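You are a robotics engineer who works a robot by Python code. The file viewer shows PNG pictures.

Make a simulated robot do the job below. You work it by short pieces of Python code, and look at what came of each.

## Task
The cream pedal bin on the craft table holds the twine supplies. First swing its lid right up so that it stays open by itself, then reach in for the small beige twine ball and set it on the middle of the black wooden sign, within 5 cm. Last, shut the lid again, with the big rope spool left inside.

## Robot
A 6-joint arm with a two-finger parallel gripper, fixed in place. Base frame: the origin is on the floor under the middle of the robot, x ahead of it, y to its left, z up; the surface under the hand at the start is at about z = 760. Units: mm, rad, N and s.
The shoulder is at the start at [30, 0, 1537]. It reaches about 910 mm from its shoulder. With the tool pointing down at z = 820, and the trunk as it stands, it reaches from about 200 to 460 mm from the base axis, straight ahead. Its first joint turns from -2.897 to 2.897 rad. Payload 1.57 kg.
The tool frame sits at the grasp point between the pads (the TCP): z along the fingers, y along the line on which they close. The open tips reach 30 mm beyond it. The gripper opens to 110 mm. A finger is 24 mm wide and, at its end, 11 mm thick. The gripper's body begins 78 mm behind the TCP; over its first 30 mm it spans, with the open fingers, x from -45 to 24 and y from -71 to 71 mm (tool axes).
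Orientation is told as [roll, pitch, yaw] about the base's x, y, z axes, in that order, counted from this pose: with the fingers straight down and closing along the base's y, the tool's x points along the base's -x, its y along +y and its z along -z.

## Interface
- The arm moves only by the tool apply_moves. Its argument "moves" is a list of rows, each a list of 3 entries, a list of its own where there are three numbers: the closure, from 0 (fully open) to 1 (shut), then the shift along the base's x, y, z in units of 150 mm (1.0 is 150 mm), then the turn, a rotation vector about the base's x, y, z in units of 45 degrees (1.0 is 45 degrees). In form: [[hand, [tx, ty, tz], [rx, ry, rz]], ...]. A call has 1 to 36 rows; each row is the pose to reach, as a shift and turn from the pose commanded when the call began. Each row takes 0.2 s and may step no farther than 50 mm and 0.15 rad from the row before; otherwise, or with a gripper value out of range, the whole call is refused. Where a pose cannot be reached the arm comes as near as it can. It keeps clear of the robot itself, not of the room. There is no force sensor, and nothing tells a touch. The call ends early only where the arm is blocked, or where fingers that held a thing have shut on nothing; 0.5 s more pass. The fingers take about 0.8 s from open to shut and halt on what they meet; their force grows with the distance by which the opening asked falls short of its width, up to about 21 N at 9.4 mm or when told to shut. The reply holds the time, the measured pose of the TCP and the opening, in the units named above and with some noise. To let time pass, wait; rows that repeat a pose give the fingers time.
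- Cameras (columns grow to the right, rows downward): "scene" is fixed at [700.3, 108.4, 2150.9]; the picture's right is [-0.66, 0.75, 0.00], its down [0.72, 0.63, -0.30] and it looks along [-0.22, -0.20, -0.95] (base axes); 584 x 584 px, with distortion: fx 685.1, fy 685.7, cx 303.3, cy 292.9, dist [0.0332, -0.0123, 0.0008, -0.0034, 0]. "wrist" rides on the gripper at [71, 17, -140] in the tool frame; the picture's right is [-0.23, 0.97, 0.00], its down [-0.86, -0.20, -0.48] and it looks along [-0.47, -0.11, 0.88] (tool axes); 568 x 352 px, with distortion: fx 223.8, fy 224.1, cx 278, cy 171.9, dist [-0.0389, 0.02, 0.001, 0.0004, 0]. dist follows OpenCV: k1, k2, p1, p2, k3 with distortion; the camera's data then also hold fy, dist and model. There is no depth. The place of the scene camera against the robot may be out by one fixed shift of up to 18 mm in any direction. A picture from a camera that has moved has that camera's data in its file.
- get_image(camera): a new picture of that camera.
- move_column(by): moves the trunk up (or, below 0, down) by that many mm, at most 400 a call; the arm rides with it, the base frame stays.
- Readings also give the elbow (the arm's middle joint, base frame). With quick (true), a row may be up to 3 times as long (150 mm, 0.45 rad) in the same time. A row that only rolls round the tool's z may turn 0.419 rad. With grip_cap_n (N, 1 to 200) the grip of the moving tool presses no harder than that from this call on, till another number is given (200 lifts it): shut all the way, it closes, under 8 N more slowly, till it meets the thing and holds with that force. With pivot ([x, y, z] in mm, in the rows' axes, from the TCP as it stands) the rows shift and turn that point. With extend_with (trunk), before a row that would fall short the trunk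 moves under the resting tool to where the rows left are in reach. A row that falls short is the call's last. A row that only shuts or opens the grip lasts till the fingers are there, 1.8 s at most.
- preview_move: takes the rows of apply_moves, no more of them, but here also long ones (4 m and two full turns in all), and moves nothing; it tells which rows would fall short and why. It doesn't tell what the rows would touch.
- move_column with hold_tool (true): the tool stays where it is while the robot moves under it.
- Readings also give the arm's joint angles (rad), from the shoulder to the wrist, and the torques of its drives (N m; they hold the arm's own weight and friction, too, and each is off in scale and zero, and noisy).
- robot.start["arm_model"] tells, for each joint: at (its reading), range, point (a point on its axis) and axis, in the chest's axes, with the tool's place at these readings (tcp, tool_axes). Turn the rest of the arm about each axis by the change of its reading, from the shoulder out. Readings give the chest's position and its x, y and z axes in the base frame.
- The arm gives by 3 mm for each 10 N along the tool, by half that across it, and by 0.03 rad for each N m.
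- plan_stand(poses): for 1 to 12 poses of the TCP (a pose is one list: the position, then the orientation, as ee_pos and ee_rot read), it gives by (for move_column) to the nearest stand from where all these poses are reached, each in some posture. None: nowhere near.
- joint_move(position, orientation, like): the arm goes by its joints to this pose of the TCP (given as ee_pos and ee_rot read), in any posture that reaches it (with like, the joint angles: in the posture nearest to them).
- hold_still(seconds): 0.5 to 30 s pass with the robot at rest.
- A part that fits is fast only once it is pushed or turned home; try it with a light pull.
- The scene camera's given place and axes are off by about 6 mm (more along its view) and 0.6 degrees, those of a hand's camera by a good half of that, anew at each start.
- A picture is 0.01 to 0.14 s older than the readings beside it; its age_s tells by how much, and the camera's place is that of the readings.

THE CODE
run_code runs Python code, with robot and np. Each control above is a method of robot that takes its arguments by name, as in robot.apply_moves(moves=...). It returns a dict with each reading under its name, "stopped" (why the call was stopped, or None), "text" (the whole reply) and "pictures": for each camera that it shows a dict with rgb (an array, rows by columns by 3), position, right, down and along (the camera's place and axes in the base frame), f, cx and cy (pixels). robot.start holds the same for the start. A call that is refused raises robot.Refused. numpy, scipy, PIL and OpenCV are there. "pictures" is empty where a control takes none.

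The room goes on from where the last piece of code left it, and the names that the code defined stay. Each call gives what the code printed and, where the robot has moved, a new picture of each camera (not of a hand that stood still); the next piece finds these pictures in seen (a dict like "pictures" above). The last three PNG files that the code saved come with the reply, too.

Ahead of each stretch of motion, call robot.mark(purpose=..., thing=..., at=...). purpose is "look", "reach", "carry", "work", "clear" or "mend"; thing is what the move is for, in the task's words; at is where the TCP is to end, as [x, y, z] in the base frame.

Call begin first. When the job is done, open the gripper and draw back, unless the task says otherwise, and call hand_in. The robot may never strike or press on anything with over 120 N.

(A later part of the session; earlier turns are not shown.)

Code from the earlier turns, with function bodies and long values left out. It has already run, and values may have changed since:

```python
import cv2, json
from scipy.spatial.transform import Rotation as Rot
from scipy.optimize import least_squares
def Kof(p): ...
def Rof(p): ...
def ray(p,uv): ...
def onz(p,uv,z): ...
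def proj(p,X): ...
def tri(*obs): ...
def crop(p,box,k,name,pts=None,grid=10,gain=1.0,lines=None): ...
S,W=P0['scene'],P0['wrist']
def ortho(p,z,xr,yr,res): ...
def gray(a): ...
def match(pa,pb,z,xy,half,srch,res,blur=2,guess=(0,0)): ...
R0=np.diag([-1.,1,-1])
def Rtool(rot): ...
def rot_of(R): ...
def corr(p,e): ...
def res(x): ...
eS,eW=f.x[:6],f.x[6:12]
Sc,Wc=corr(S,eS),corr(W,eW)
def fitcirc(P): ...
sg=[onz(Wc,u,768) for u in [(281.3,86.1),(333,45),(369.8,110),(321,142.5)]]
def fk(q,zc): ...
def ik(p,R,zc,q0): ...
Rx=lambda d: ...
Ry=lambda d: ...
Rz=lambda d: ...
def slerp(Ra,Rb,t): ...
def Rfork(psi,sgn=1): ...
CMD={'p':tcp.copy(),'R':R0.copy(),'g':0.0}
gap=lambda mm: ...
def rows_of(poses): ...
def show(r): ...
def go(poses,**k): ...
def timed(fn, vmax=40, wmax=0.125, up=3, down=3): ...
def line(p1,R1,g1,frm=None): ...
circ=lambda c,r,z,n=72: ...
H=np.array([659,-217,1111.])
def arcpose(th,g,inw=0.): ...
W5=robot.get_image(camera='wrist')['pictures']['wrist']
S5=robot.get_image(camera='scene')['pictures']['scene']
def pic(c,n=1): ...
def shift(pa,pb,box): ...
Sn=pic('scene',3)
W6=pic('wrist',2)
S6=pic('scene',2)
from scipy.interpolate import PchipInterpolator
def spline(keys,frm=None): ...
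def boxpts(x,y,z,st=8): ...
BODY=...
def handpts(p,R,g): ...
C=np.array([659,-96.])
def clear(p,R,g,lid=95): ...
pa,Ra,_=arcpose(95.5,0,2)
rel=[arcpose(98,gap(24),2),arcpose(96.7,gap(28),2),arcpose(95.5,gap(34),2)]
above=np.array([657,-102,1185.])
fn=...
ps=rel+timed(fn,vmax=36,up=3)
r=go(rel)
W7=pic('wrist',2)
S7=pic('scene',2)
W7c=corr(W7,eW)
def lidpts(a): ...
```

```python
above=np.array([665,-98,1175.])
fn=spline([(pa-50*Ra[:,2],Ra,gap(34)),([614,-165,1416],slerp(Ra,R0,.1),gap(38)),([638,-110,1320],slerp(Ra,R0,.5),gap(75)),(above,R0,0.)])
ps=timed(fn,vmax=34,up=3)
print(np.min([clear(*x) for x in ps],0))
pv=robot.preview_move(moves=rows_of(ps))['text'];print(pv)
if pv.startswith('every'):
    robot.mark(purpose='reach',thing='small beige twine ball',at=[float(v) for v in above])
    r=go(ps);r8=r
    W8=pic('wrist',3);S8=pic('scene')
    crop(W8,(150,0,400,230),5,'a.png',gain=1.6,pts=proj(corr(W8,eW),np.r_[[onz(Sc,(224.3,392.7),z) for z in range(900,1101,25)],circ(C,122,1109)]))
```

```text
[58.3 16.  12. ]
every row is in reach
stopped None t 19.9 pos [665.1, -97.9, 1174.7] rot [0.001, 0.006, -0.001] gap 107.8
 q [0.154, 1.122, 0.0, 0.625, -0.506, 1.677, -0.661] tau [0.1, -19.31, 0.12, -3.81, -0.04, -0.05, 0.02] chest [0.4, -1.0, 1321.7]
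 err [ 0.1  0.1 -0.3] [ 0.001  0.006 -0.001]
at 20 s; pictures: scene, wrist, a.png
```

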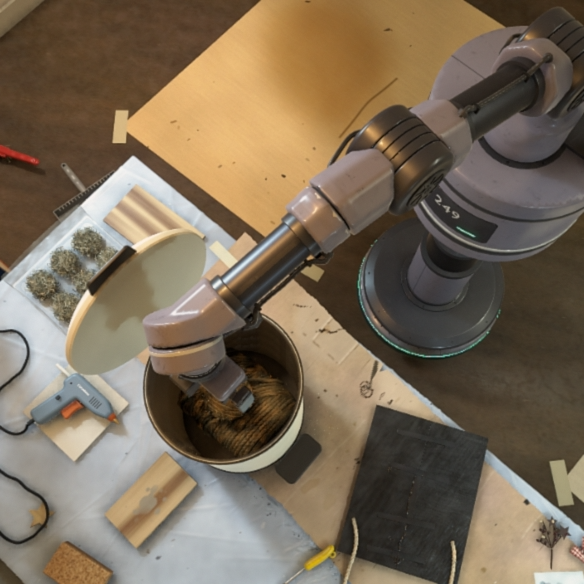

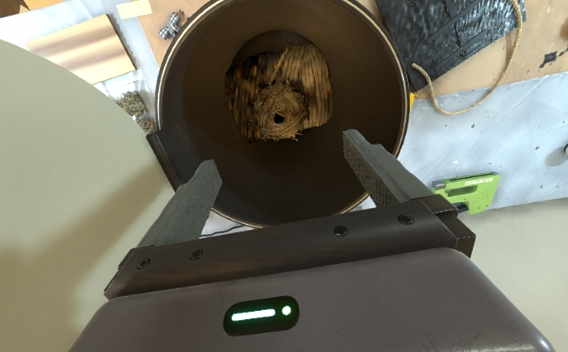

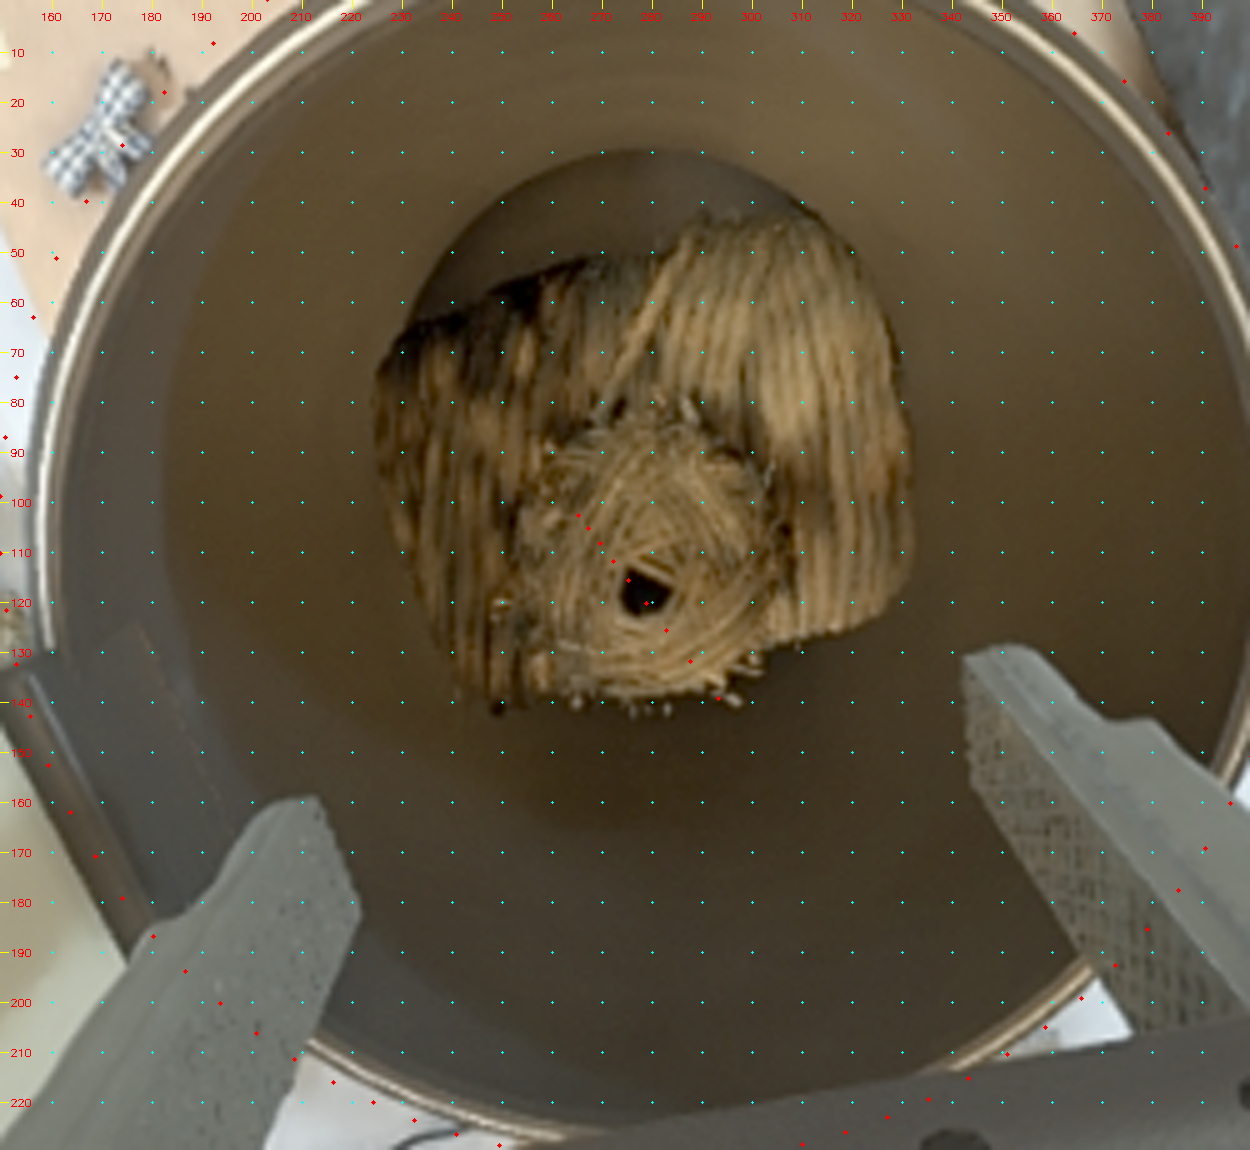

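```python
W8c=corr(W8,eW)
print('hole',tri((Sc,(224.4,392.7)),(W8c,(278.3,118))))
print('centre',tri((Sc,(228,397)),(W8c,(279,111.5))))
rimW=[(214,0),(190,20),(170,52),(158.5,90),(159.5,128),(212,208),(240,222.5),(260,227),(340,213.5),(367,194),(395,157),(398,70),(380,33),(360,12),(344,0)]
rimS=[(225,306.5),(200,310.5),(260,315.5),(290,344),(301,385),(291,421),(260,452.5),(220,462.3),(180,450.5),(153,421),(145,388),(150,357)]
for z in(1100,1105,1110):print(z,fitcirc([onz(W8c,u,z) for u in rimW]),fitcirc([onz(Sc,u,z) for u in rimS]))
for z in(965,975,985):
    print(z,fitcirc([onz(W8c,u,z) for u in[(252.5,108),(258,93),(278,83.5),(297,92),(305.5,110),(301,126),(285,138),(265,134),(255,122)]]),fitcirc([onz(Sc,u,z) for u in[(205,395),(212,379),(228,374),(244,381),(250.5,396),(244,412),(228,419.5),(211,412)]]))
av=np.mean([S5['rgb'],Sn['rgb'],S7['rgb']],0).astype(np.uint8)
crop(av,(170,335,305,470),8,'a.png',gain=1.8);crop(W8,(215,35,345,155),9,'b.png',gain=1.8)
```

```text
hole (array([ 665.089,  -98.579, 1016.669]), [0.6, 0.6])
centre (array([665.304, -97.042, 977.336]), [0.0, 0.0])
1100 (array([662.031, -95.026]), np.float64(122.0), np.float64(0.86)) (array([657.499, -96.109]), np.float64(120.2), np.float64(0.93))
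1105 (array([660.359, -94.695]), np.float64(119.2), np.float64(0.84)) (array([657.734, -95.09 ]), np.float64(119.6), np.float64(0.92))
1110 (array([658.687, -94.363]), np.float64(116.3), np.float64(0.82)) (array([657.969, -94.071]), np.float64(119.1), np.float64(0.92))
965 (array([669.41 , -98.238]), np.float64(41.8), np.float64(0.78)) (array([ 664.484, -100.825]), np.float64(39.4), np.float64(0.87))
975 (array([667.144, -97.739]), np.float64(40.6), np.float64(0.75)) (array([664.841, -98.979]), np.float64(39.0), np.float64(0.86))
985 (array([664.878, -97.24 ]), np.float64(39.4), np.float64(0.73)) (array([665.199, -97.132]), np.float64(38.7), np.float64(0.85))
at 20 s; pictures: a.png, b.png
```

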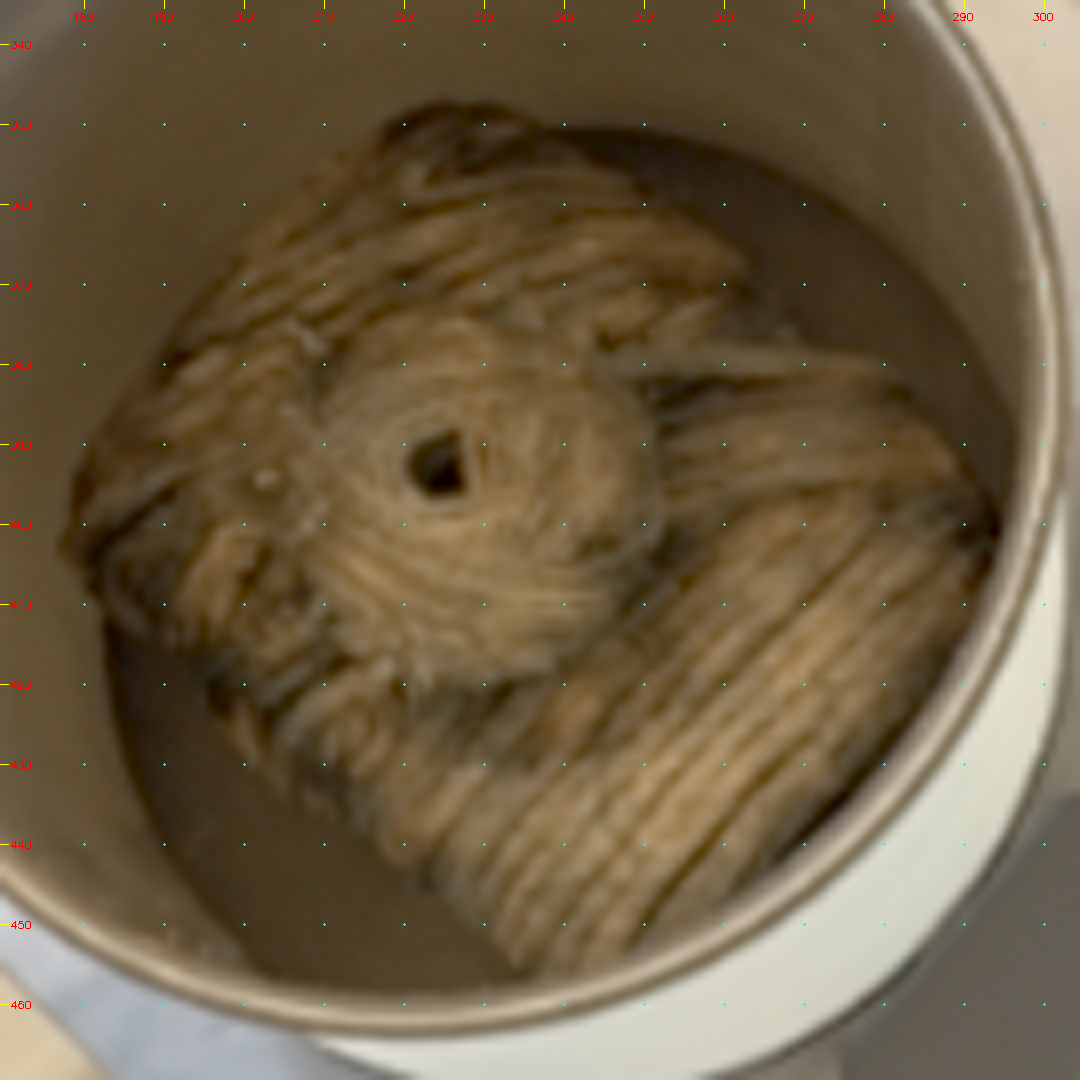

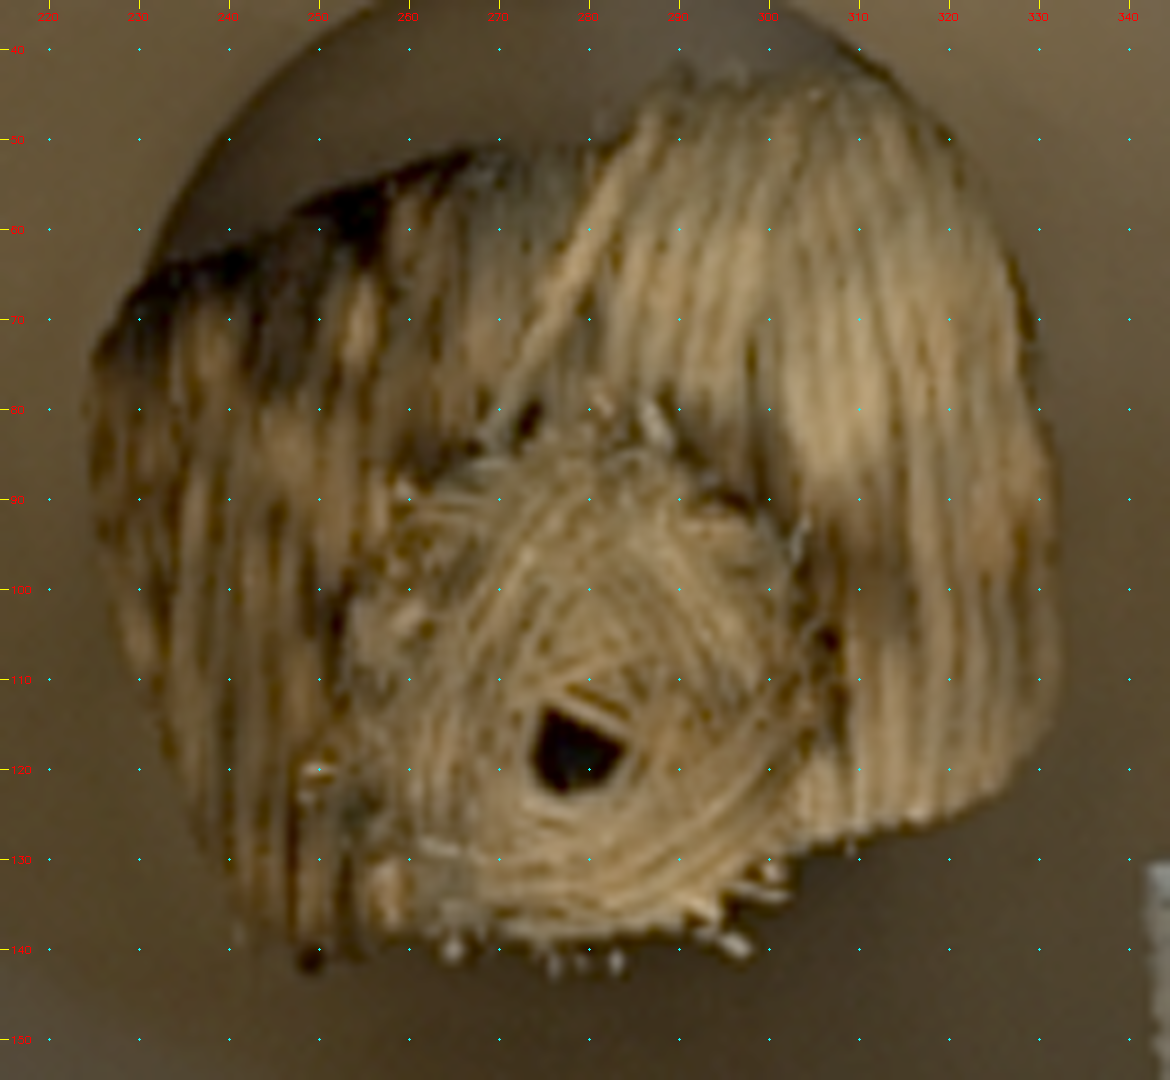

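```python
robot.mark(purpose='reach',thing='small beige twine ball',at=[665.5,-97.5,1060.])
r=go(timed(line([665.5,-97.5,1060],R0,0.),vmax=30,up=2,down=2));r9=r
W9=pic('wrist',4);W9c=corr(W9,eW)
crop(W9,(190,30,380,210),6,'a.png',gain=1.8,pts=proj(W9c,np.r_[[[665.1,-98.6,1016.7]],circ((665.5,-97.5),39,982,24)]))
for xy in[(665,-98),(650,-98),(640,-155),(660,-155),(640,-40),(660,-40),(655,-25),(680,-35)]:
    best=[]
    for z in range(880,1040,3):
        A=gray(ortho(W8c,z,(xy[0]-16,xy[0]+16),(xy[1]-14,xy[1]+14),1));B=cv2.GaussianBlur(gray(ortho(W9c,z,(xy[0]-17,xy[0]+17),(xy[1]-15,xy[1]+15),1)),(0,0),.8)
        best.append((round(float(cv2.matchTemplate(B,A,cv2.TM_CCOEFF_NORMED).max()),2),z))
    print(xy,sorted(best)[::-1][:5])
```

```text
stopped None t 21.8 pos [664.5, -98.6, 1062.4] rot [0.001, 0.004, -0.001] gap 107.8
 q [0.152, 1.248, 0.0, 0.728, -0.391, 1.384, -0.546] tau [0.69, -18.93, -0.13, -4.38, -0.06, -0.04, 0.06] chest [0.2, -1.0, 1321.6]
 err [-1.  -1.1  2.4] [ 0.001  0.004 -0.001]
(665, -98) [(0.87, 1003), (0.86, 1006), (0.86, 997), (0.85, 1000), (0.85, 994)]
(650, -98) [(0.61, 892), (0.61, 889), (0.61, 883), (0.6, 895), (0.6, 886)]
(640, -155) [(0.26, 931), (0.26, 928), (0.26, 925), (0.26, 922), (0.25, 919)]
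(660, -155) [(0.24, 880), (0.23, 883), (0.2, 886), (0.17, 889), (0.14, 892)]
(640, -40) [(0.71, 958), (0.71, 955), (0.71, 952), (0.71, 949), (0.7, 964)]
(660, -40) [(0.71, 880), (0.7, 883), (0.69, 910), (0.69, 907), (0.69, 904)]
(655, -25) [(0.79, 916), (0.79, 913), (0.78, 910), (0.77, 919), (0.77, 907)]
(680, -35) [(0.59, 958), (0.59, 955), (0.59, 952), (0.58, 949), (0.58, 946)]
at 22 s; pictures: scene, wrist, a.png
```

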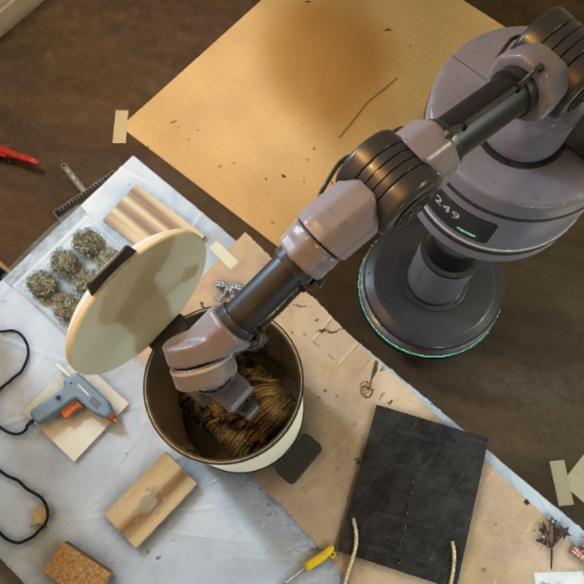

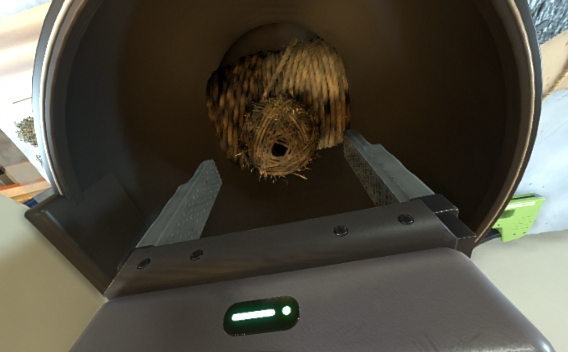

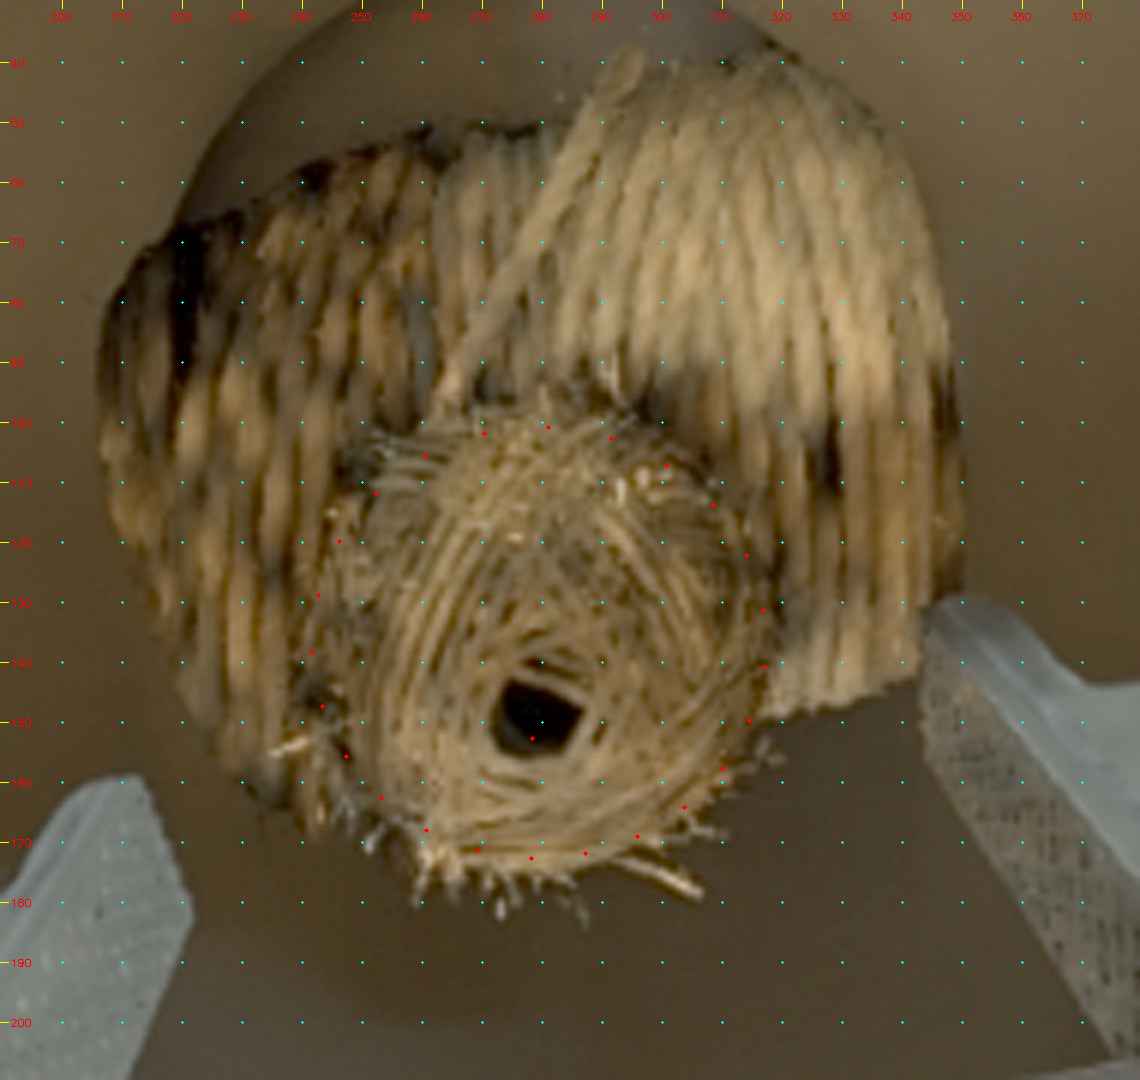

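```python
print(W8c['position'],W9c['position'],W8c['along'],W9c['along'])
print(tri((Sc,(224.4,392.7)),(W8c,(278.5,118)),(W9c,(279.2,149.3))),tri((W8c,(278.5,118)),(W9c,(279.2,149.3))),tri((Sc,(224.4,392.7)),(W9c,(279.2,149.3))))
for a,b in[((250,120),(238.5,153.7)),((287.3,81.5),(291.8,93)),((297,139.7),(304.5,177.5)),((264.8,140),(260,178)),((276,141),(273.3,181)),((283,141.3),(287,182)),((259.5,89),(253,102.5)),((249,141.5),(241.5,168)),((224,80),(205.7,91)),((332.5,108),(351,120))]:
    print(tri((W8c,a),(W9c,b)))
o8=[(252.5,108),(258,93),(278,83.5),(297,92),(305.5,110),(301,126),(285,138),(265,134),(255,122)]
o9=[(243,135),(250,112),(278,99),(305,108),(318,128),(314,152),(296,171),(278,175.5),(260,171),(248,157)]
oS=[(205,395),(212,379),(228,374),(244,381),(250.5,396),(244,412),(228,419.5),(211,412)]
def sres(x,views):
    r=[]
    for p,us in views:
        for u in us:
            o,d=ray(p,u);r.append(np.linalg.norm(np.cross(x[:3]-o,d))-x[3])
    return r
print(least_squares(sres,[665,-97,980,39],args=([(W8c,o8),(W9c,o9),(Sc,oS)],)).x,least_squares(sres,[665,-97,980,39],args=([(W8c,o8),(W9c,o9)],)).x)
```

```text
[ 590.026  -80.755 1315.299] [ 587.627  -80.858 1201.986] [ 0.457 -0.107 -0.883] [ 0.46  -0.107 -0.882]
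(array([ 665.097,  -98.473, 1012.32 ]), [1.5, 1.0, 1.4]) (array([669.273, -98.685, 999.193]), [0.1, 0.1]) (array([ 664.841,  -98.85 , 1011.228]), [1.3, 1.3])
(array([ 661.366, -137.032, 1007.203]), [0.7, 0.7])
(array([632.053, -75.048, 927.473]), [0.5, 0.5])
(array([708.99 , -79.565, 994.085]), [0.3, 0.3])
(array([ 698.208, -126.375,  995.224]), [0.2, 0.2])
(array([ 699.503, -110.582, 1005.564]), [1.1, 1.1])
(array([ 701.469,  -98.733, 1008.826]), [0.8, 0.8])
(array([ 634.89, -124.37,  911.37]), [0.1, 0.1])
(array([ 728.402, -171.996,  894.338]), [0.6, 0.6])
(array([ 607.925, -180.822,  903.26 ]), [0.5, 0.5])
(array([707.252,   7.358, 854.332]), [3.9, 3.9])
[664.751 -97.173 980.548  38.873] [665.666 -97.185 976.781  39.616]
at 22 s; pictures: none, as the robot has not moved
```

```python
pb=np.array([665.5,-97.3,987.])
robot.mark(purpose='reach',thing='small beige twine ball',at=[float(v) for v in pb])
ps=timed(line(pb,R0,0.),vmax=22,up=2,down=3)+[(pb,R0,1.)]
r=go(ps,grip_cap_n=12);r10=r
W10=pic('wrist',3);W10c=corr(W10,eW)
crop(W10,(170,30,400,250),5,'a.png',gain=1.8,pts=proj(W10c,np.r_[[[665.1,-98.6,1011]],circ((665.5,-97.5),39,978,24)]))
```

```text
stopped None t 25.3 pos [664.9, -96.8, 987.9] rot [-0.001, 0.001, 0.0] gap 74.9
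 q [0.152, 1.396, 0.0, 0.656, -0.358, 1.283, -0.51] tau [-0.44, -18.89, 0.18, -3.99, -0.14, -0.06, 0.02] chest [0.2, -0.9, 1321.6]
 err [-0.6  0.5  0.9] [-0.001  0.001  0.   ]
at 25 s; pictures: scene, wrist, a.png
```

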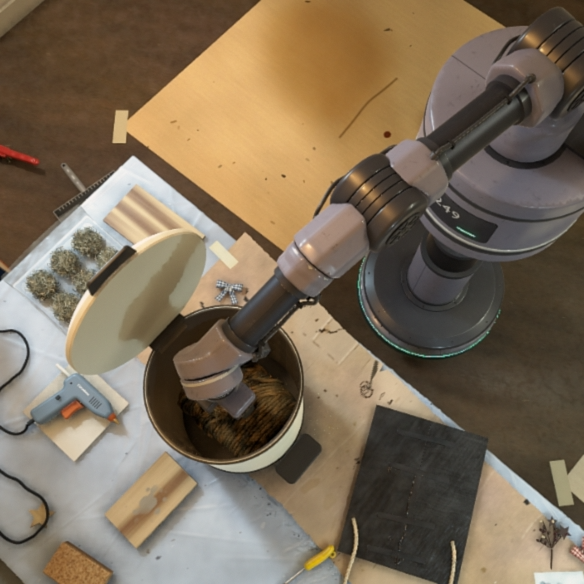

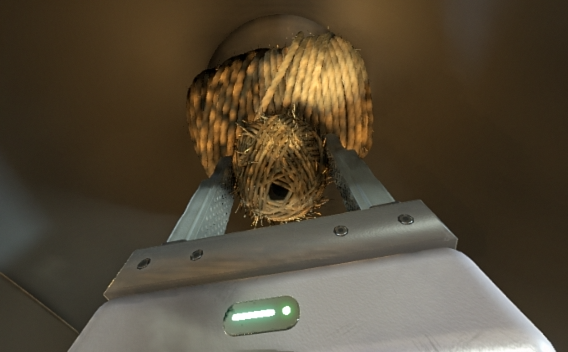

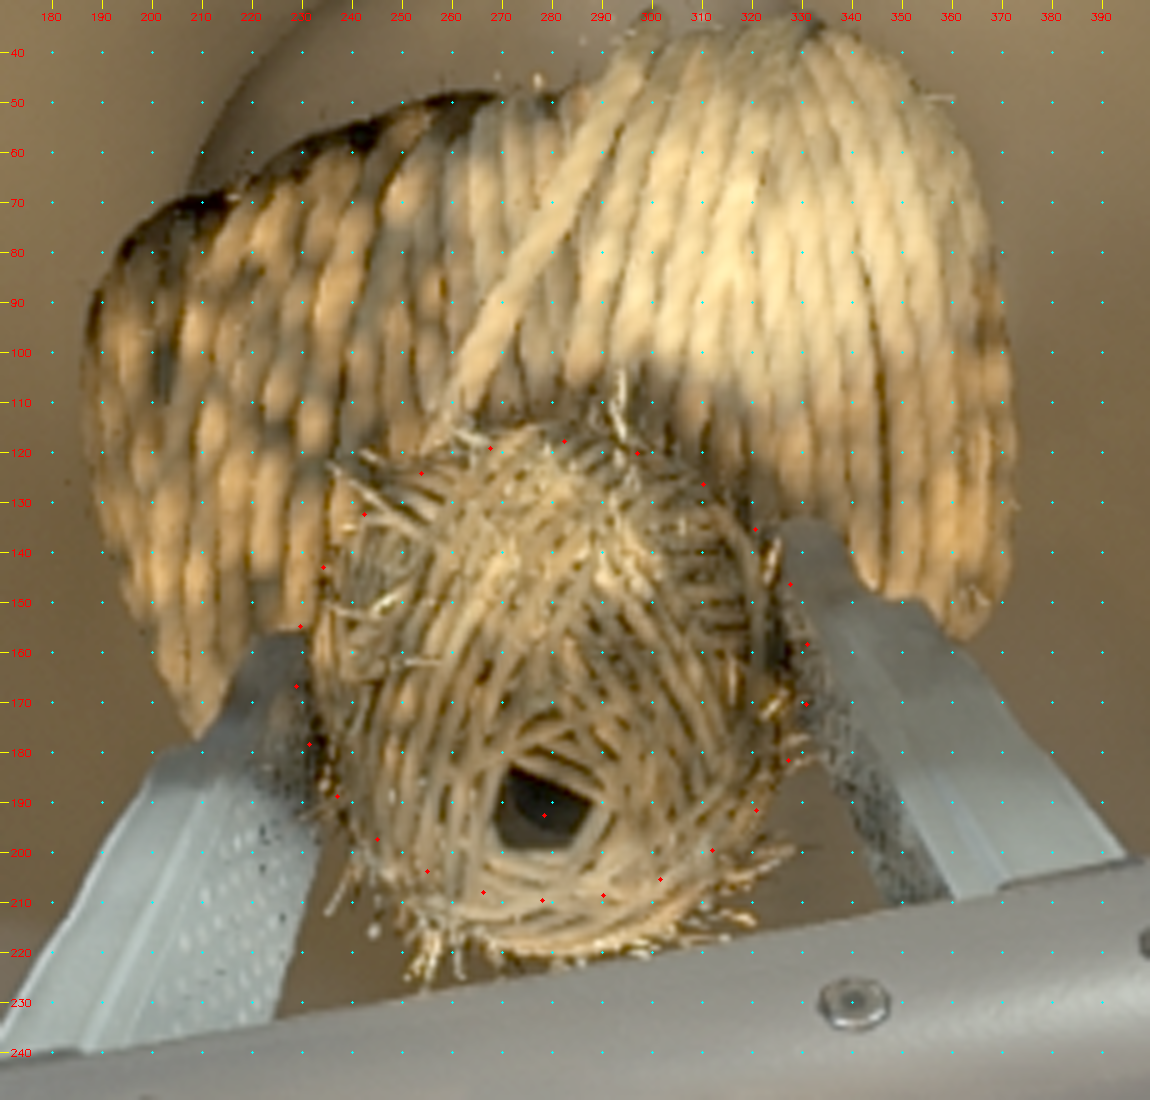

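```python
sgc=np.array([559,263.5])
fn=spline([([665,-97,1150],R0,1.),([655,-50,1198],R0,1.),([622,70,1192],R0,1.),([572,225,1040],R0,1.),([*sgc,865],R0,1.)])
ps=timed(fn,vmax=40,up=4,down=3)
def ballclear(p):
    c=p-[0,0,14];return round(np.hypot(abs(np.linalg.norm(c[:2]-C)-121),max(c[2]-1108,0))-46,1)
for x in ps:print(x[0],clear(*x),ballclear(x[0]))
pv=robot.preview_move(moves=rows_of(ps+[(np.array([*sgc,810]),R0,1.)]))['text'];print(pv)
if pv.startswith('every') and min(ballclear(x[0]) for x in ps)>15 and min(clear(*x).min() for x in ps)>12:
    robot.mark(purpose='carry',thing='small beige twine ball to the middle of the black wooden sign',at=[559.,263.5,817.])
    r=go(ps);r11=r
    W11=pic('wrist',3);W11c=corr(W11,eW);S11=pic('scene',2)
    crop(W11,(0,0,568,352),3,'a.png',gain=1.4,grid=20,pts=proj(W11c,np.r_[sg,[[*sgc,768]]]))
```

```text
[665.499 -97.299 996.892] [ 19.1  45.4 102.2] 68.4
[ 665.491  -97.295 1016.675] [33.3 45.5 91.6] 68.4
[ 665.458  -97.276 1046.349] [39.9 46.7 82.4] 68.4
[ 665.362  -97.219 1085.913] [65.6 50.2 81.6] 68.5
[ 665.178  -97.109 1125.479] [94.3 53.8 82. ] 68.8
[ 664.071  -92.688 1164.225] [97.8 61.5 87.1] 76.5
[ 658.541  -66.034 1192.394] [ 90.8  90.6 102.9] 69.1
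[ 649.733  -28.635 1197.719] [ 67.9 128.3 139. ] 46.4
[ 639.453    9.545 1196.296] [ 56.3 166.2 177.2] 29.5
[ 628.624   47.528 1193.955] [ 54.4 203.8 215.2] 30.4
[ 617.448   85.066 1188.954] [ 66.9 240.8 253. ] 47.2
[ 606.796  119.215 1172.358] [ 87.3 273.4 288.9] 66.4
[ 597.175  149.134 1148.396] [112.7 301.1 322.6] 88.4
[ 588.522  175.516 1120.243] [117.5 324.9 354.3] 113.5
[ 580.827  198.659 1089.113] [116.8 345.2 377.4] 137.9
[ 574.292  218.159 1055.344] [124.6 362.2 397. ] 158.4
[ 569.327  233.018 1019.038] [138.  376.9 413.7] 174.0
[565.214 245.388 981.689] [151.  389.4 431.1] 187.0
[561.992 255.037 943.466] [161.2 401.1 448.8] 197.2
[559.857 261.288 904.473] [167.8 412.7 466.3] 203.8
[559.133 263.248 878.185] [169.8 418.5 477.4] 205.9
[559.  263.5 865. ] [170.1 418.7 482.8] 206.1
every row is in reach
stopped None t 30.2 pos [557.6, 264.2, 867.4] rot [0.002, 0.004, -0.002] gap 61.2
 q [-0.463, 1.492, 0.0, 0.883, -0.232, 0.897, 0.225] tau [0.31, -18.94, 0.52, -3.32, -0.11, -0.08, 0.14] chest [0.2, -0.8, 1321.7]
 err [-1.4  0.7  2.4] [ 0.002  0.004 -0.002]
at 30 s; pictures: scene, wrist, a.png
```

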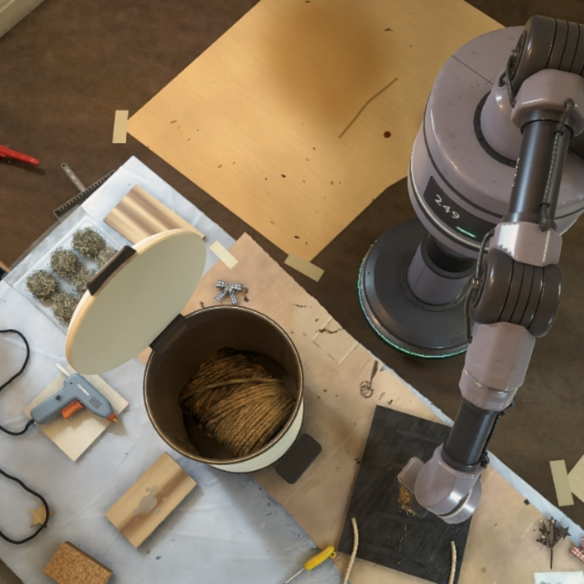

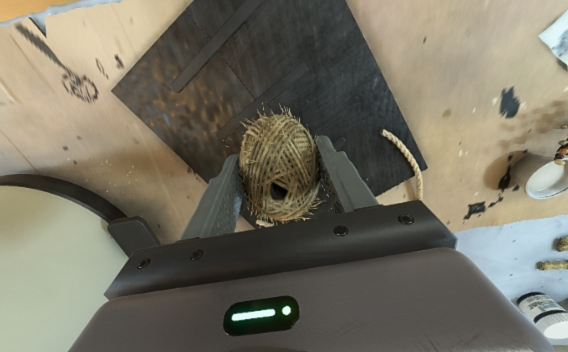

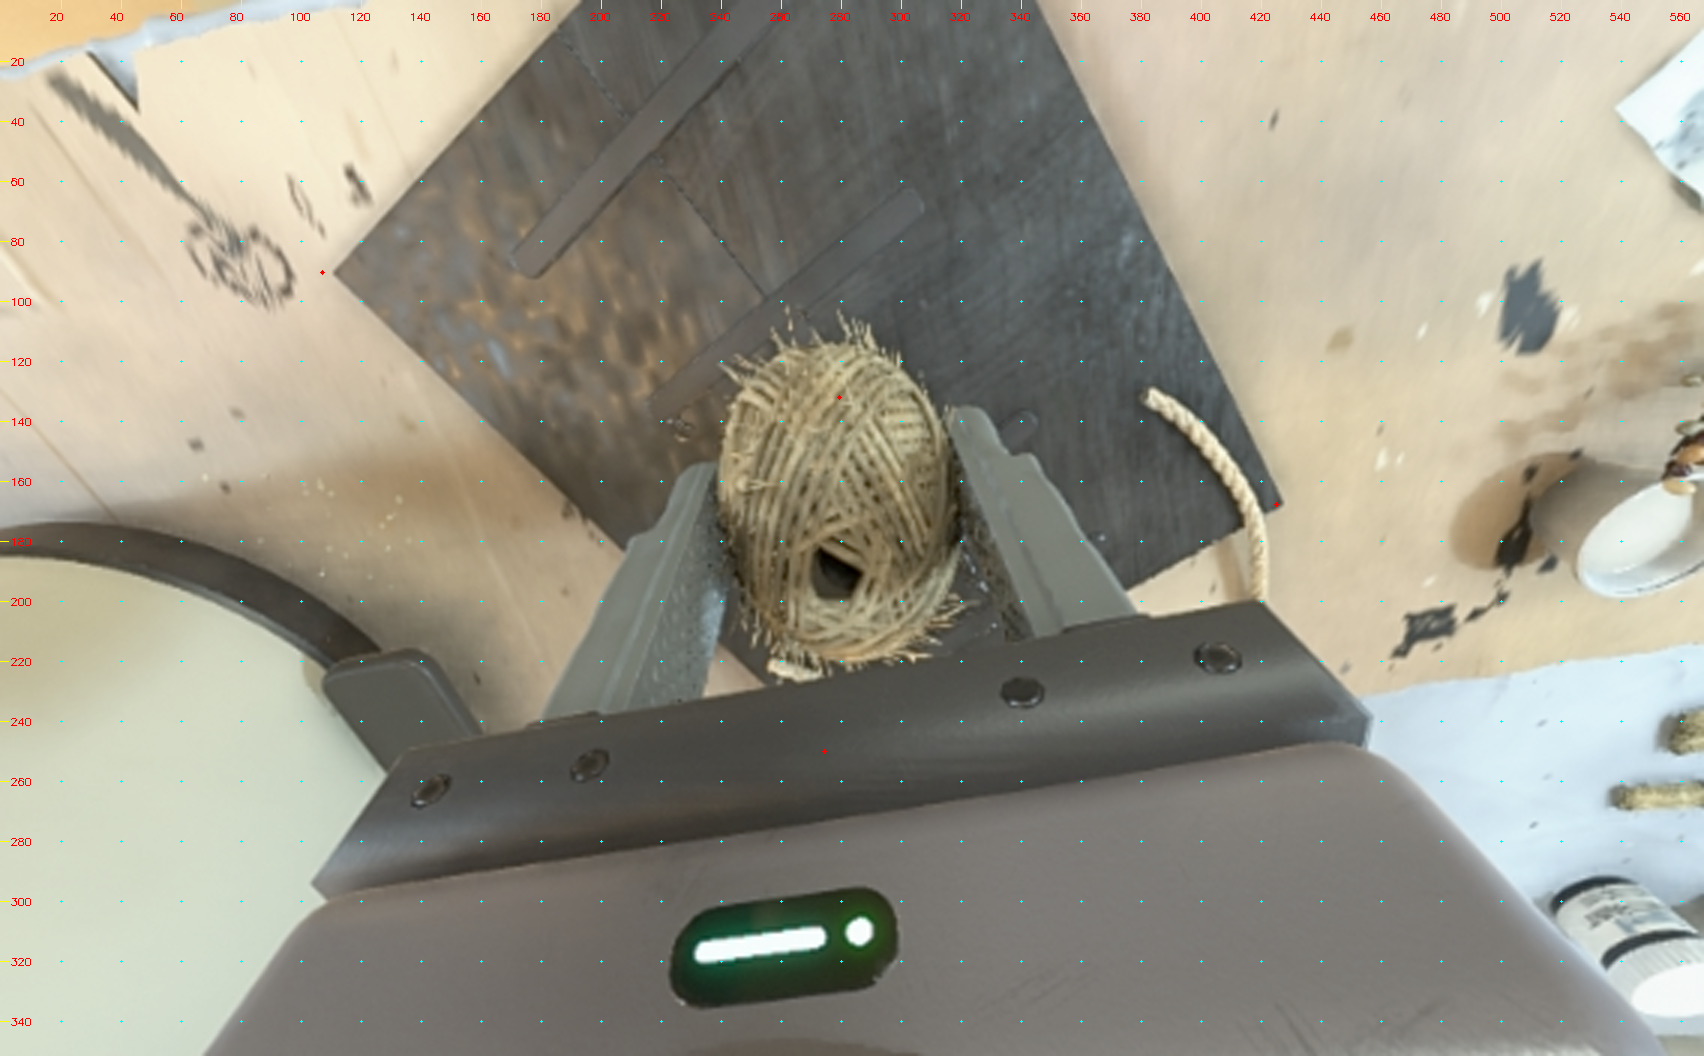

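```python
print(tri((Wc,(281.3,86.1)),(W11c,(111,90.3)),(Sc,(376,404.3))),tri((Wc,(369.8,110)),(W11c,(427.5,168.3))))
r=go(timed(line([*sgc,814],R0,1.),vmax=13,up=2,down=4));r12=r
W12=pic('wrist',3)
print(shift(W11,W12,(255,160,305,215)),shift(W11,W12,(250,115,305,160)))
crop(W11,(200,80,360,240),6,'a.png',gain=1.4);crop(W12,(200,80,360,240),6,'b.png',gain=1.4)
```

```text
(array([474.914, 100.338, 762.866]), [0.5, 0.6, 1.0]) (array([638.866, 423.865, 775.277]), [0.7, 0.7])
stopped None t 31.7 pos [560.7, 264.6, 822.2] rot [0.003, 0.0, 0.0] gap 62.1
 q [-0.461, 1.655, 0.0, 0.679, -0.246, 0.941, 0.209] tau [-2.58, -11.1, -0.02, -0.21, 0.31, -0.04, 0.12] chest [-0.5, -1.9, 1321.9]
 err [1.7 1.1 8.2] [0.003 0.    0.   ]
(array([-5.068,  1.833], dtype=float32), 0.932) (array([-1.165,  0.656], dtype=float32), 0.744)
at 32 s; pictures: scene, wrist, a.png, b.png
```

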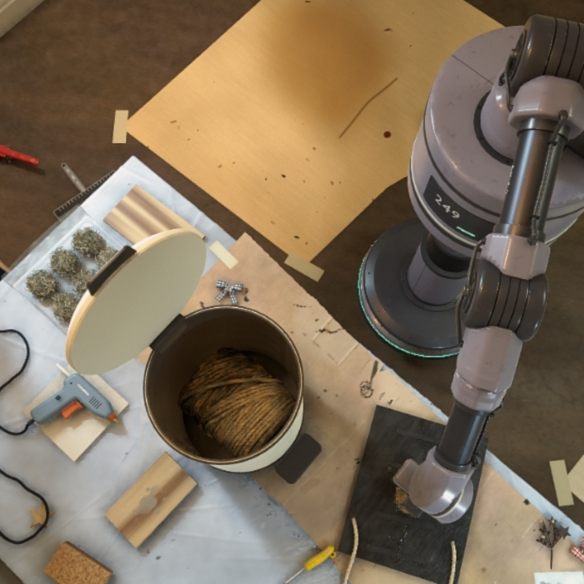

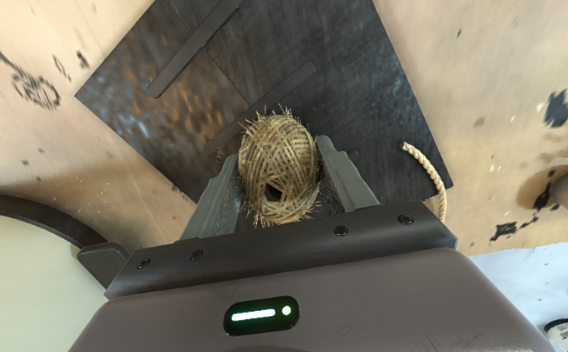

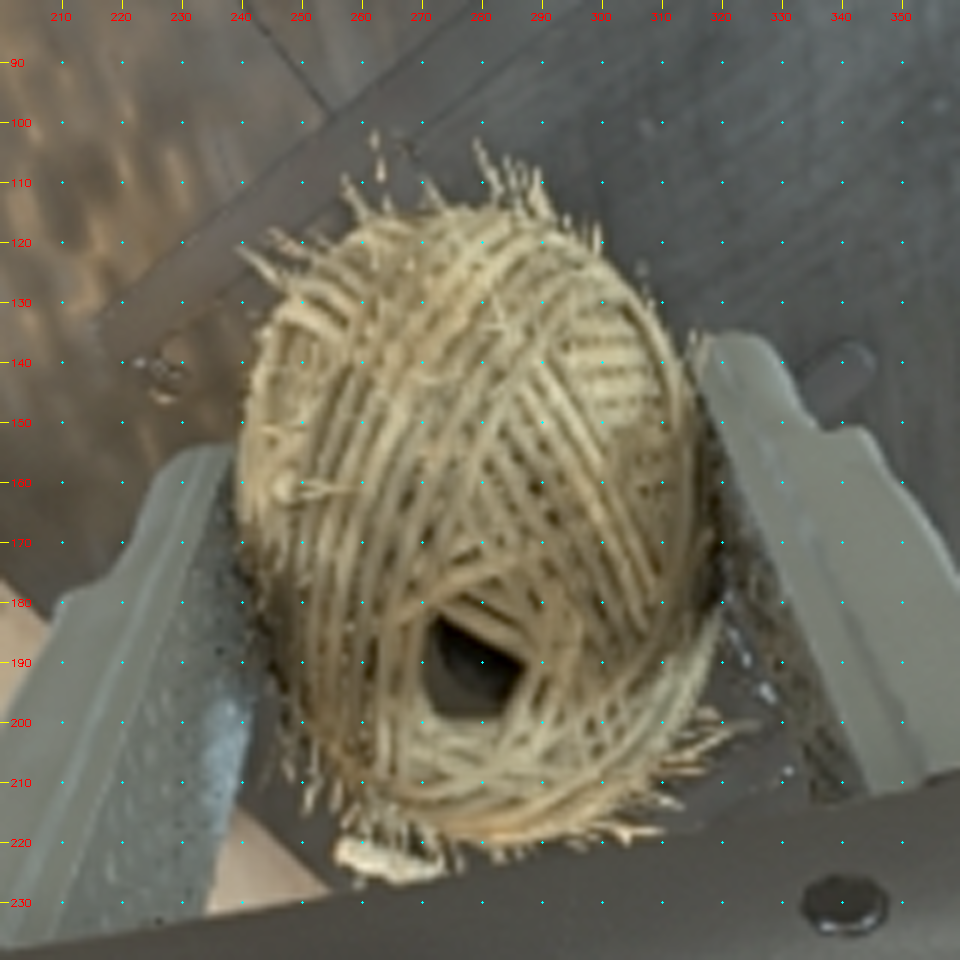

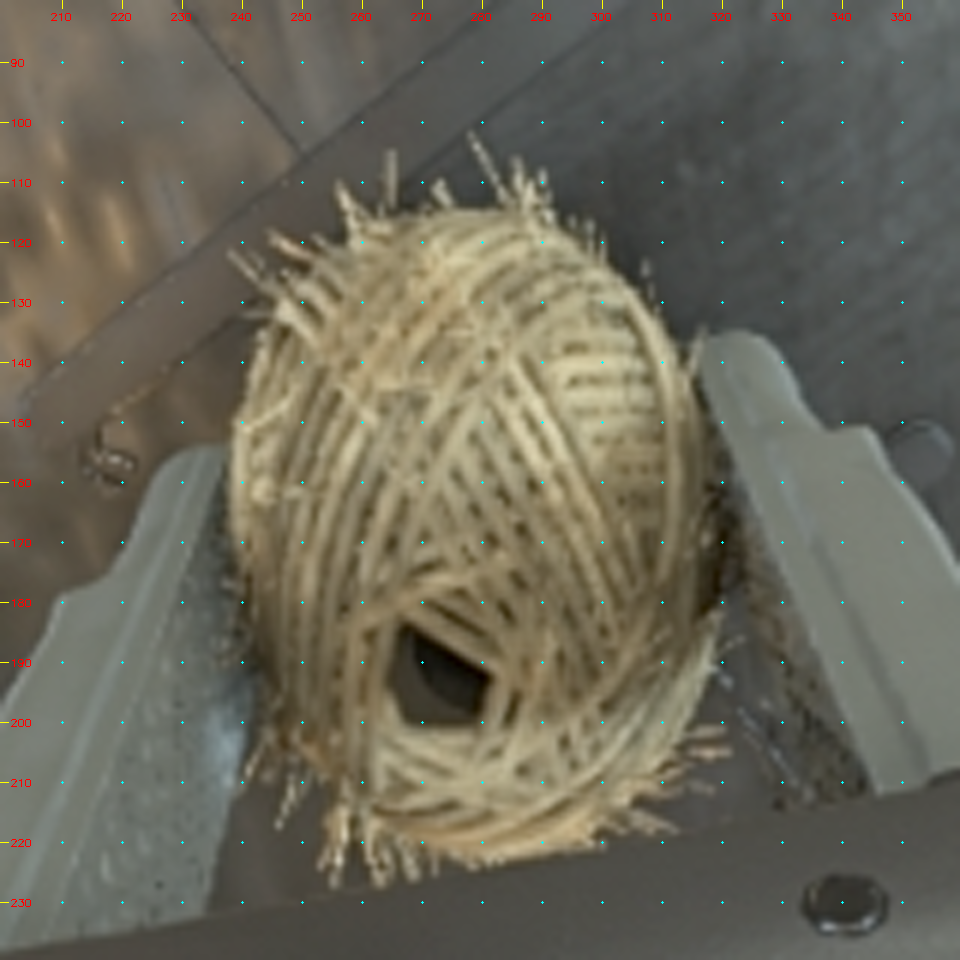

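```python
robot.mark(purpose='clear',thing='small beige twine ball',at=[559.5,264.,900.])
P=lambda z:np.array([559.5,264.,z])
ps=[(P(819),R0,1.),(P(822),R0,gap(64)),(P(823),R0,gap(72)),(P(824),R0,gap(81)),(P(825),R0,gap(92)),(P(826),R0,gap(102)),(P(828),R0,gap(102)),(P(835),R0,gap(102)),(P(852),R0,gap(102)),(P(878),R0,gap(102)),(P(900),R0,gap(102))]
r=go(ps);r13=r
W13=pic('wrist',2);W13c=corr(W13,eW)
crop(W13,(100,0,468,252),4,'a.png',gain=1.4,grid=20,pts=proj(W13c,np.r_[sg,circ(sgc,39,810,24)]))
```

```text
stopped None t 34.4 pos [559.9, 263.0, 899.1] rot [-0.003, 0.0, 0.0] gap 101.8
 q [-0.463, 1.4, 0.0, 0.967, -0.243, 0.904, 0.227] tau [0.61, -18.17, 0.4, -3.36, -0.15, -0.06, 0.03] chest [-1.2, -0.4, 1321.7]
 err [ 0.4 -1.  -0.9] [-0.003  0.     0.   ]
at 34 s; pictures: scene, wrist, a.png
```

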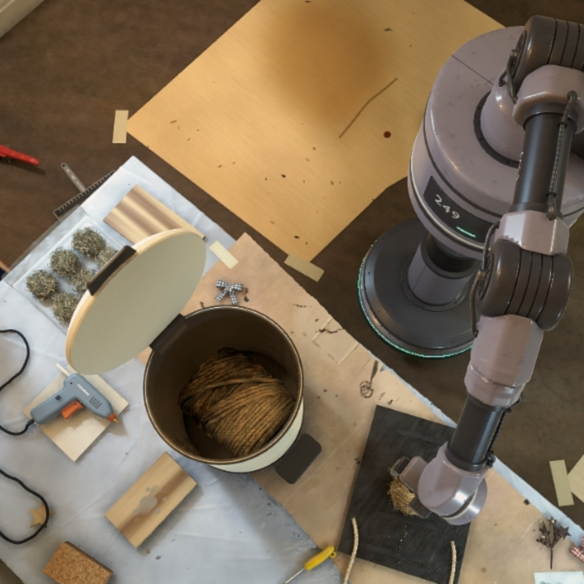

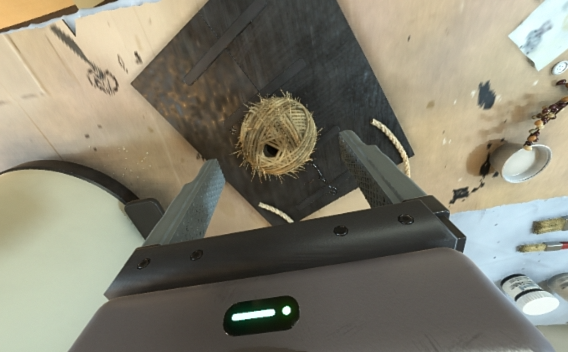

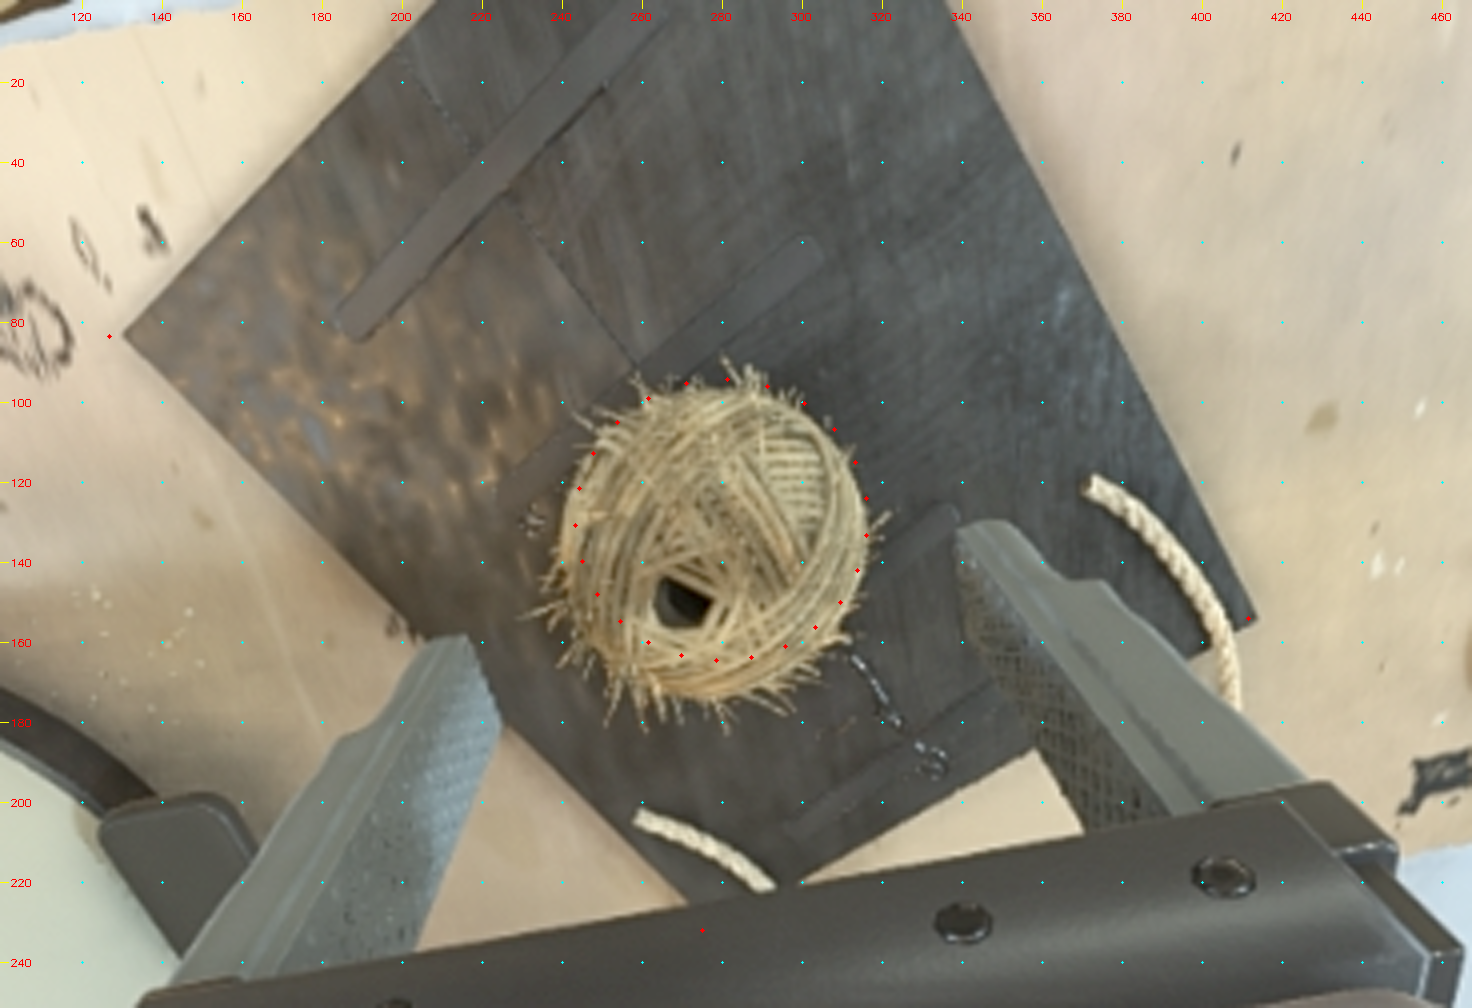

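```python
pa,Ra,_=arcpose(95,0,2)
fn=spline([([560,235,1030],slerp(R0,Ra,.15),gap(85)),([580,40,1300],slerp(R0,Ra,.65),gap(50)),([606,-160,1424],slerp(R0,Ra,.95),gap(40)),(pa-55*Ra[:,2]+[0,5,0],Ra,gap(40)),(pa-32*Ra[:,2],Ra,gap(40))])
ps=timed(fn,vmax=44,up=3,down=5)
ps+=[(pa-d*Ra[:,2],Ra,gap(g)) for d,g in[(22,40),(12,36),(4,32),(0,28)]]
for x in ps:print(x[0],clear(*x))
pv=robot.preview_move(moves=rows_of(ps))['text'];print(pv)
if pv.startswith('every') and min(clear(*x).min() for x in ps[:-3])>12:
    robot.mark(purpose='reach',thing='tab of the bin lid',at=[float(v) for v in pa])
    r=go(ps);r14=r
    W14=pic('wrist',2);S14=pic('scene',2)
    crop(W14,(200,60,380,240),5,'a.png');crop(S14,(320,385,510,584),5,'b.png',gain=1.4,pts=proj(Sc,np.r_[sg,circ(sgc,39,810,24)]))
```

```text
[559.507 262.239 914.241] [168.9 411.9 463.6]
[559.561 257.656 942.571] [164.6 403.6 450.4]
[559.726 248.345 984.594] [155.9 391.9 431.4]
[ 559.972  236.338 1025.928] [144.7 379.7 413.7]
[ 560.662  220.881 1066.076] [135.  364.6 396.7]
[ 562.187  201.469 1104.455] [131.5 347.5 377.1]
[ 564.341  179.03  1141.121] [115.4 327.8 354.5]
[ 566.971  154.205 1176.186] [100.7 305.6 324.7]
[ 569.962  127.428 1209.756] [100.  281.4 296.1]
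[ 573.224   98.988 1241.905] [111.4 255.5 267.3]
[ 576.679   69.071 1272.663] [131.2 228.2 236.9]
[ 580.254   37.774 1302.   ] [157.7 201.5 207.7]
[ 584.387    5.45  1330.128] [186.5 178.2 178.8]
[ 589.134  -28.004 1356.797] [216.  159.8 153.7]
[ 594.176  -63.054 1381.263] [243.1 140.8 134.9]
[ 599.234 -100.162 1402.454] [263.6 108.8 109.8]
[ 603.959 -139.718 1418.66 ] [276.1  76.7  73.8]
[ 607.323 -181.591 1427.793] [283.7  50.8  36.1]
[ 608.716 -215.701 1432.404] [289.6  48.1  21.7]
[ 611.351 -241.232 1435.033] [294.7  52.5  27.9]
[ 620.714 -246.356 1423.551] [283.8  41.5  21.9]
[ 625.438 -246.727 1416.359] [276.6  34.5  18.7]
[ 631.174 -246.013 1408.198] [268.3  26.6  17. ]
[ 636.91  -245.299 1400.038] [259.9  18.2  15. ]
[ 641.498 -244.728 1393.51 ] [253.2  12.1  13. ]
[ 643.793 -244.442 1390.245] [249.9   8.7  11. ]
every row is in reach
stopped None t 39.8 pos [642.9, -244.0, 1391.2] rot [0.108, -0.607, -0.064] gap 30.5
 q [0.504, 0.595, 0.0, 1.077, 0.099, 1.164, -0.939] tau [0.0, -15.53, 0.35, -4.14, 0.4, -0.39, 0.09] chest [-1.0, -0.5, 1321.7]
 err [-0.893  0.442  0.955] [ 0.001  0.001 -0.002]
at 40 s; pictures: scene, wrist, a.png, b.png
```

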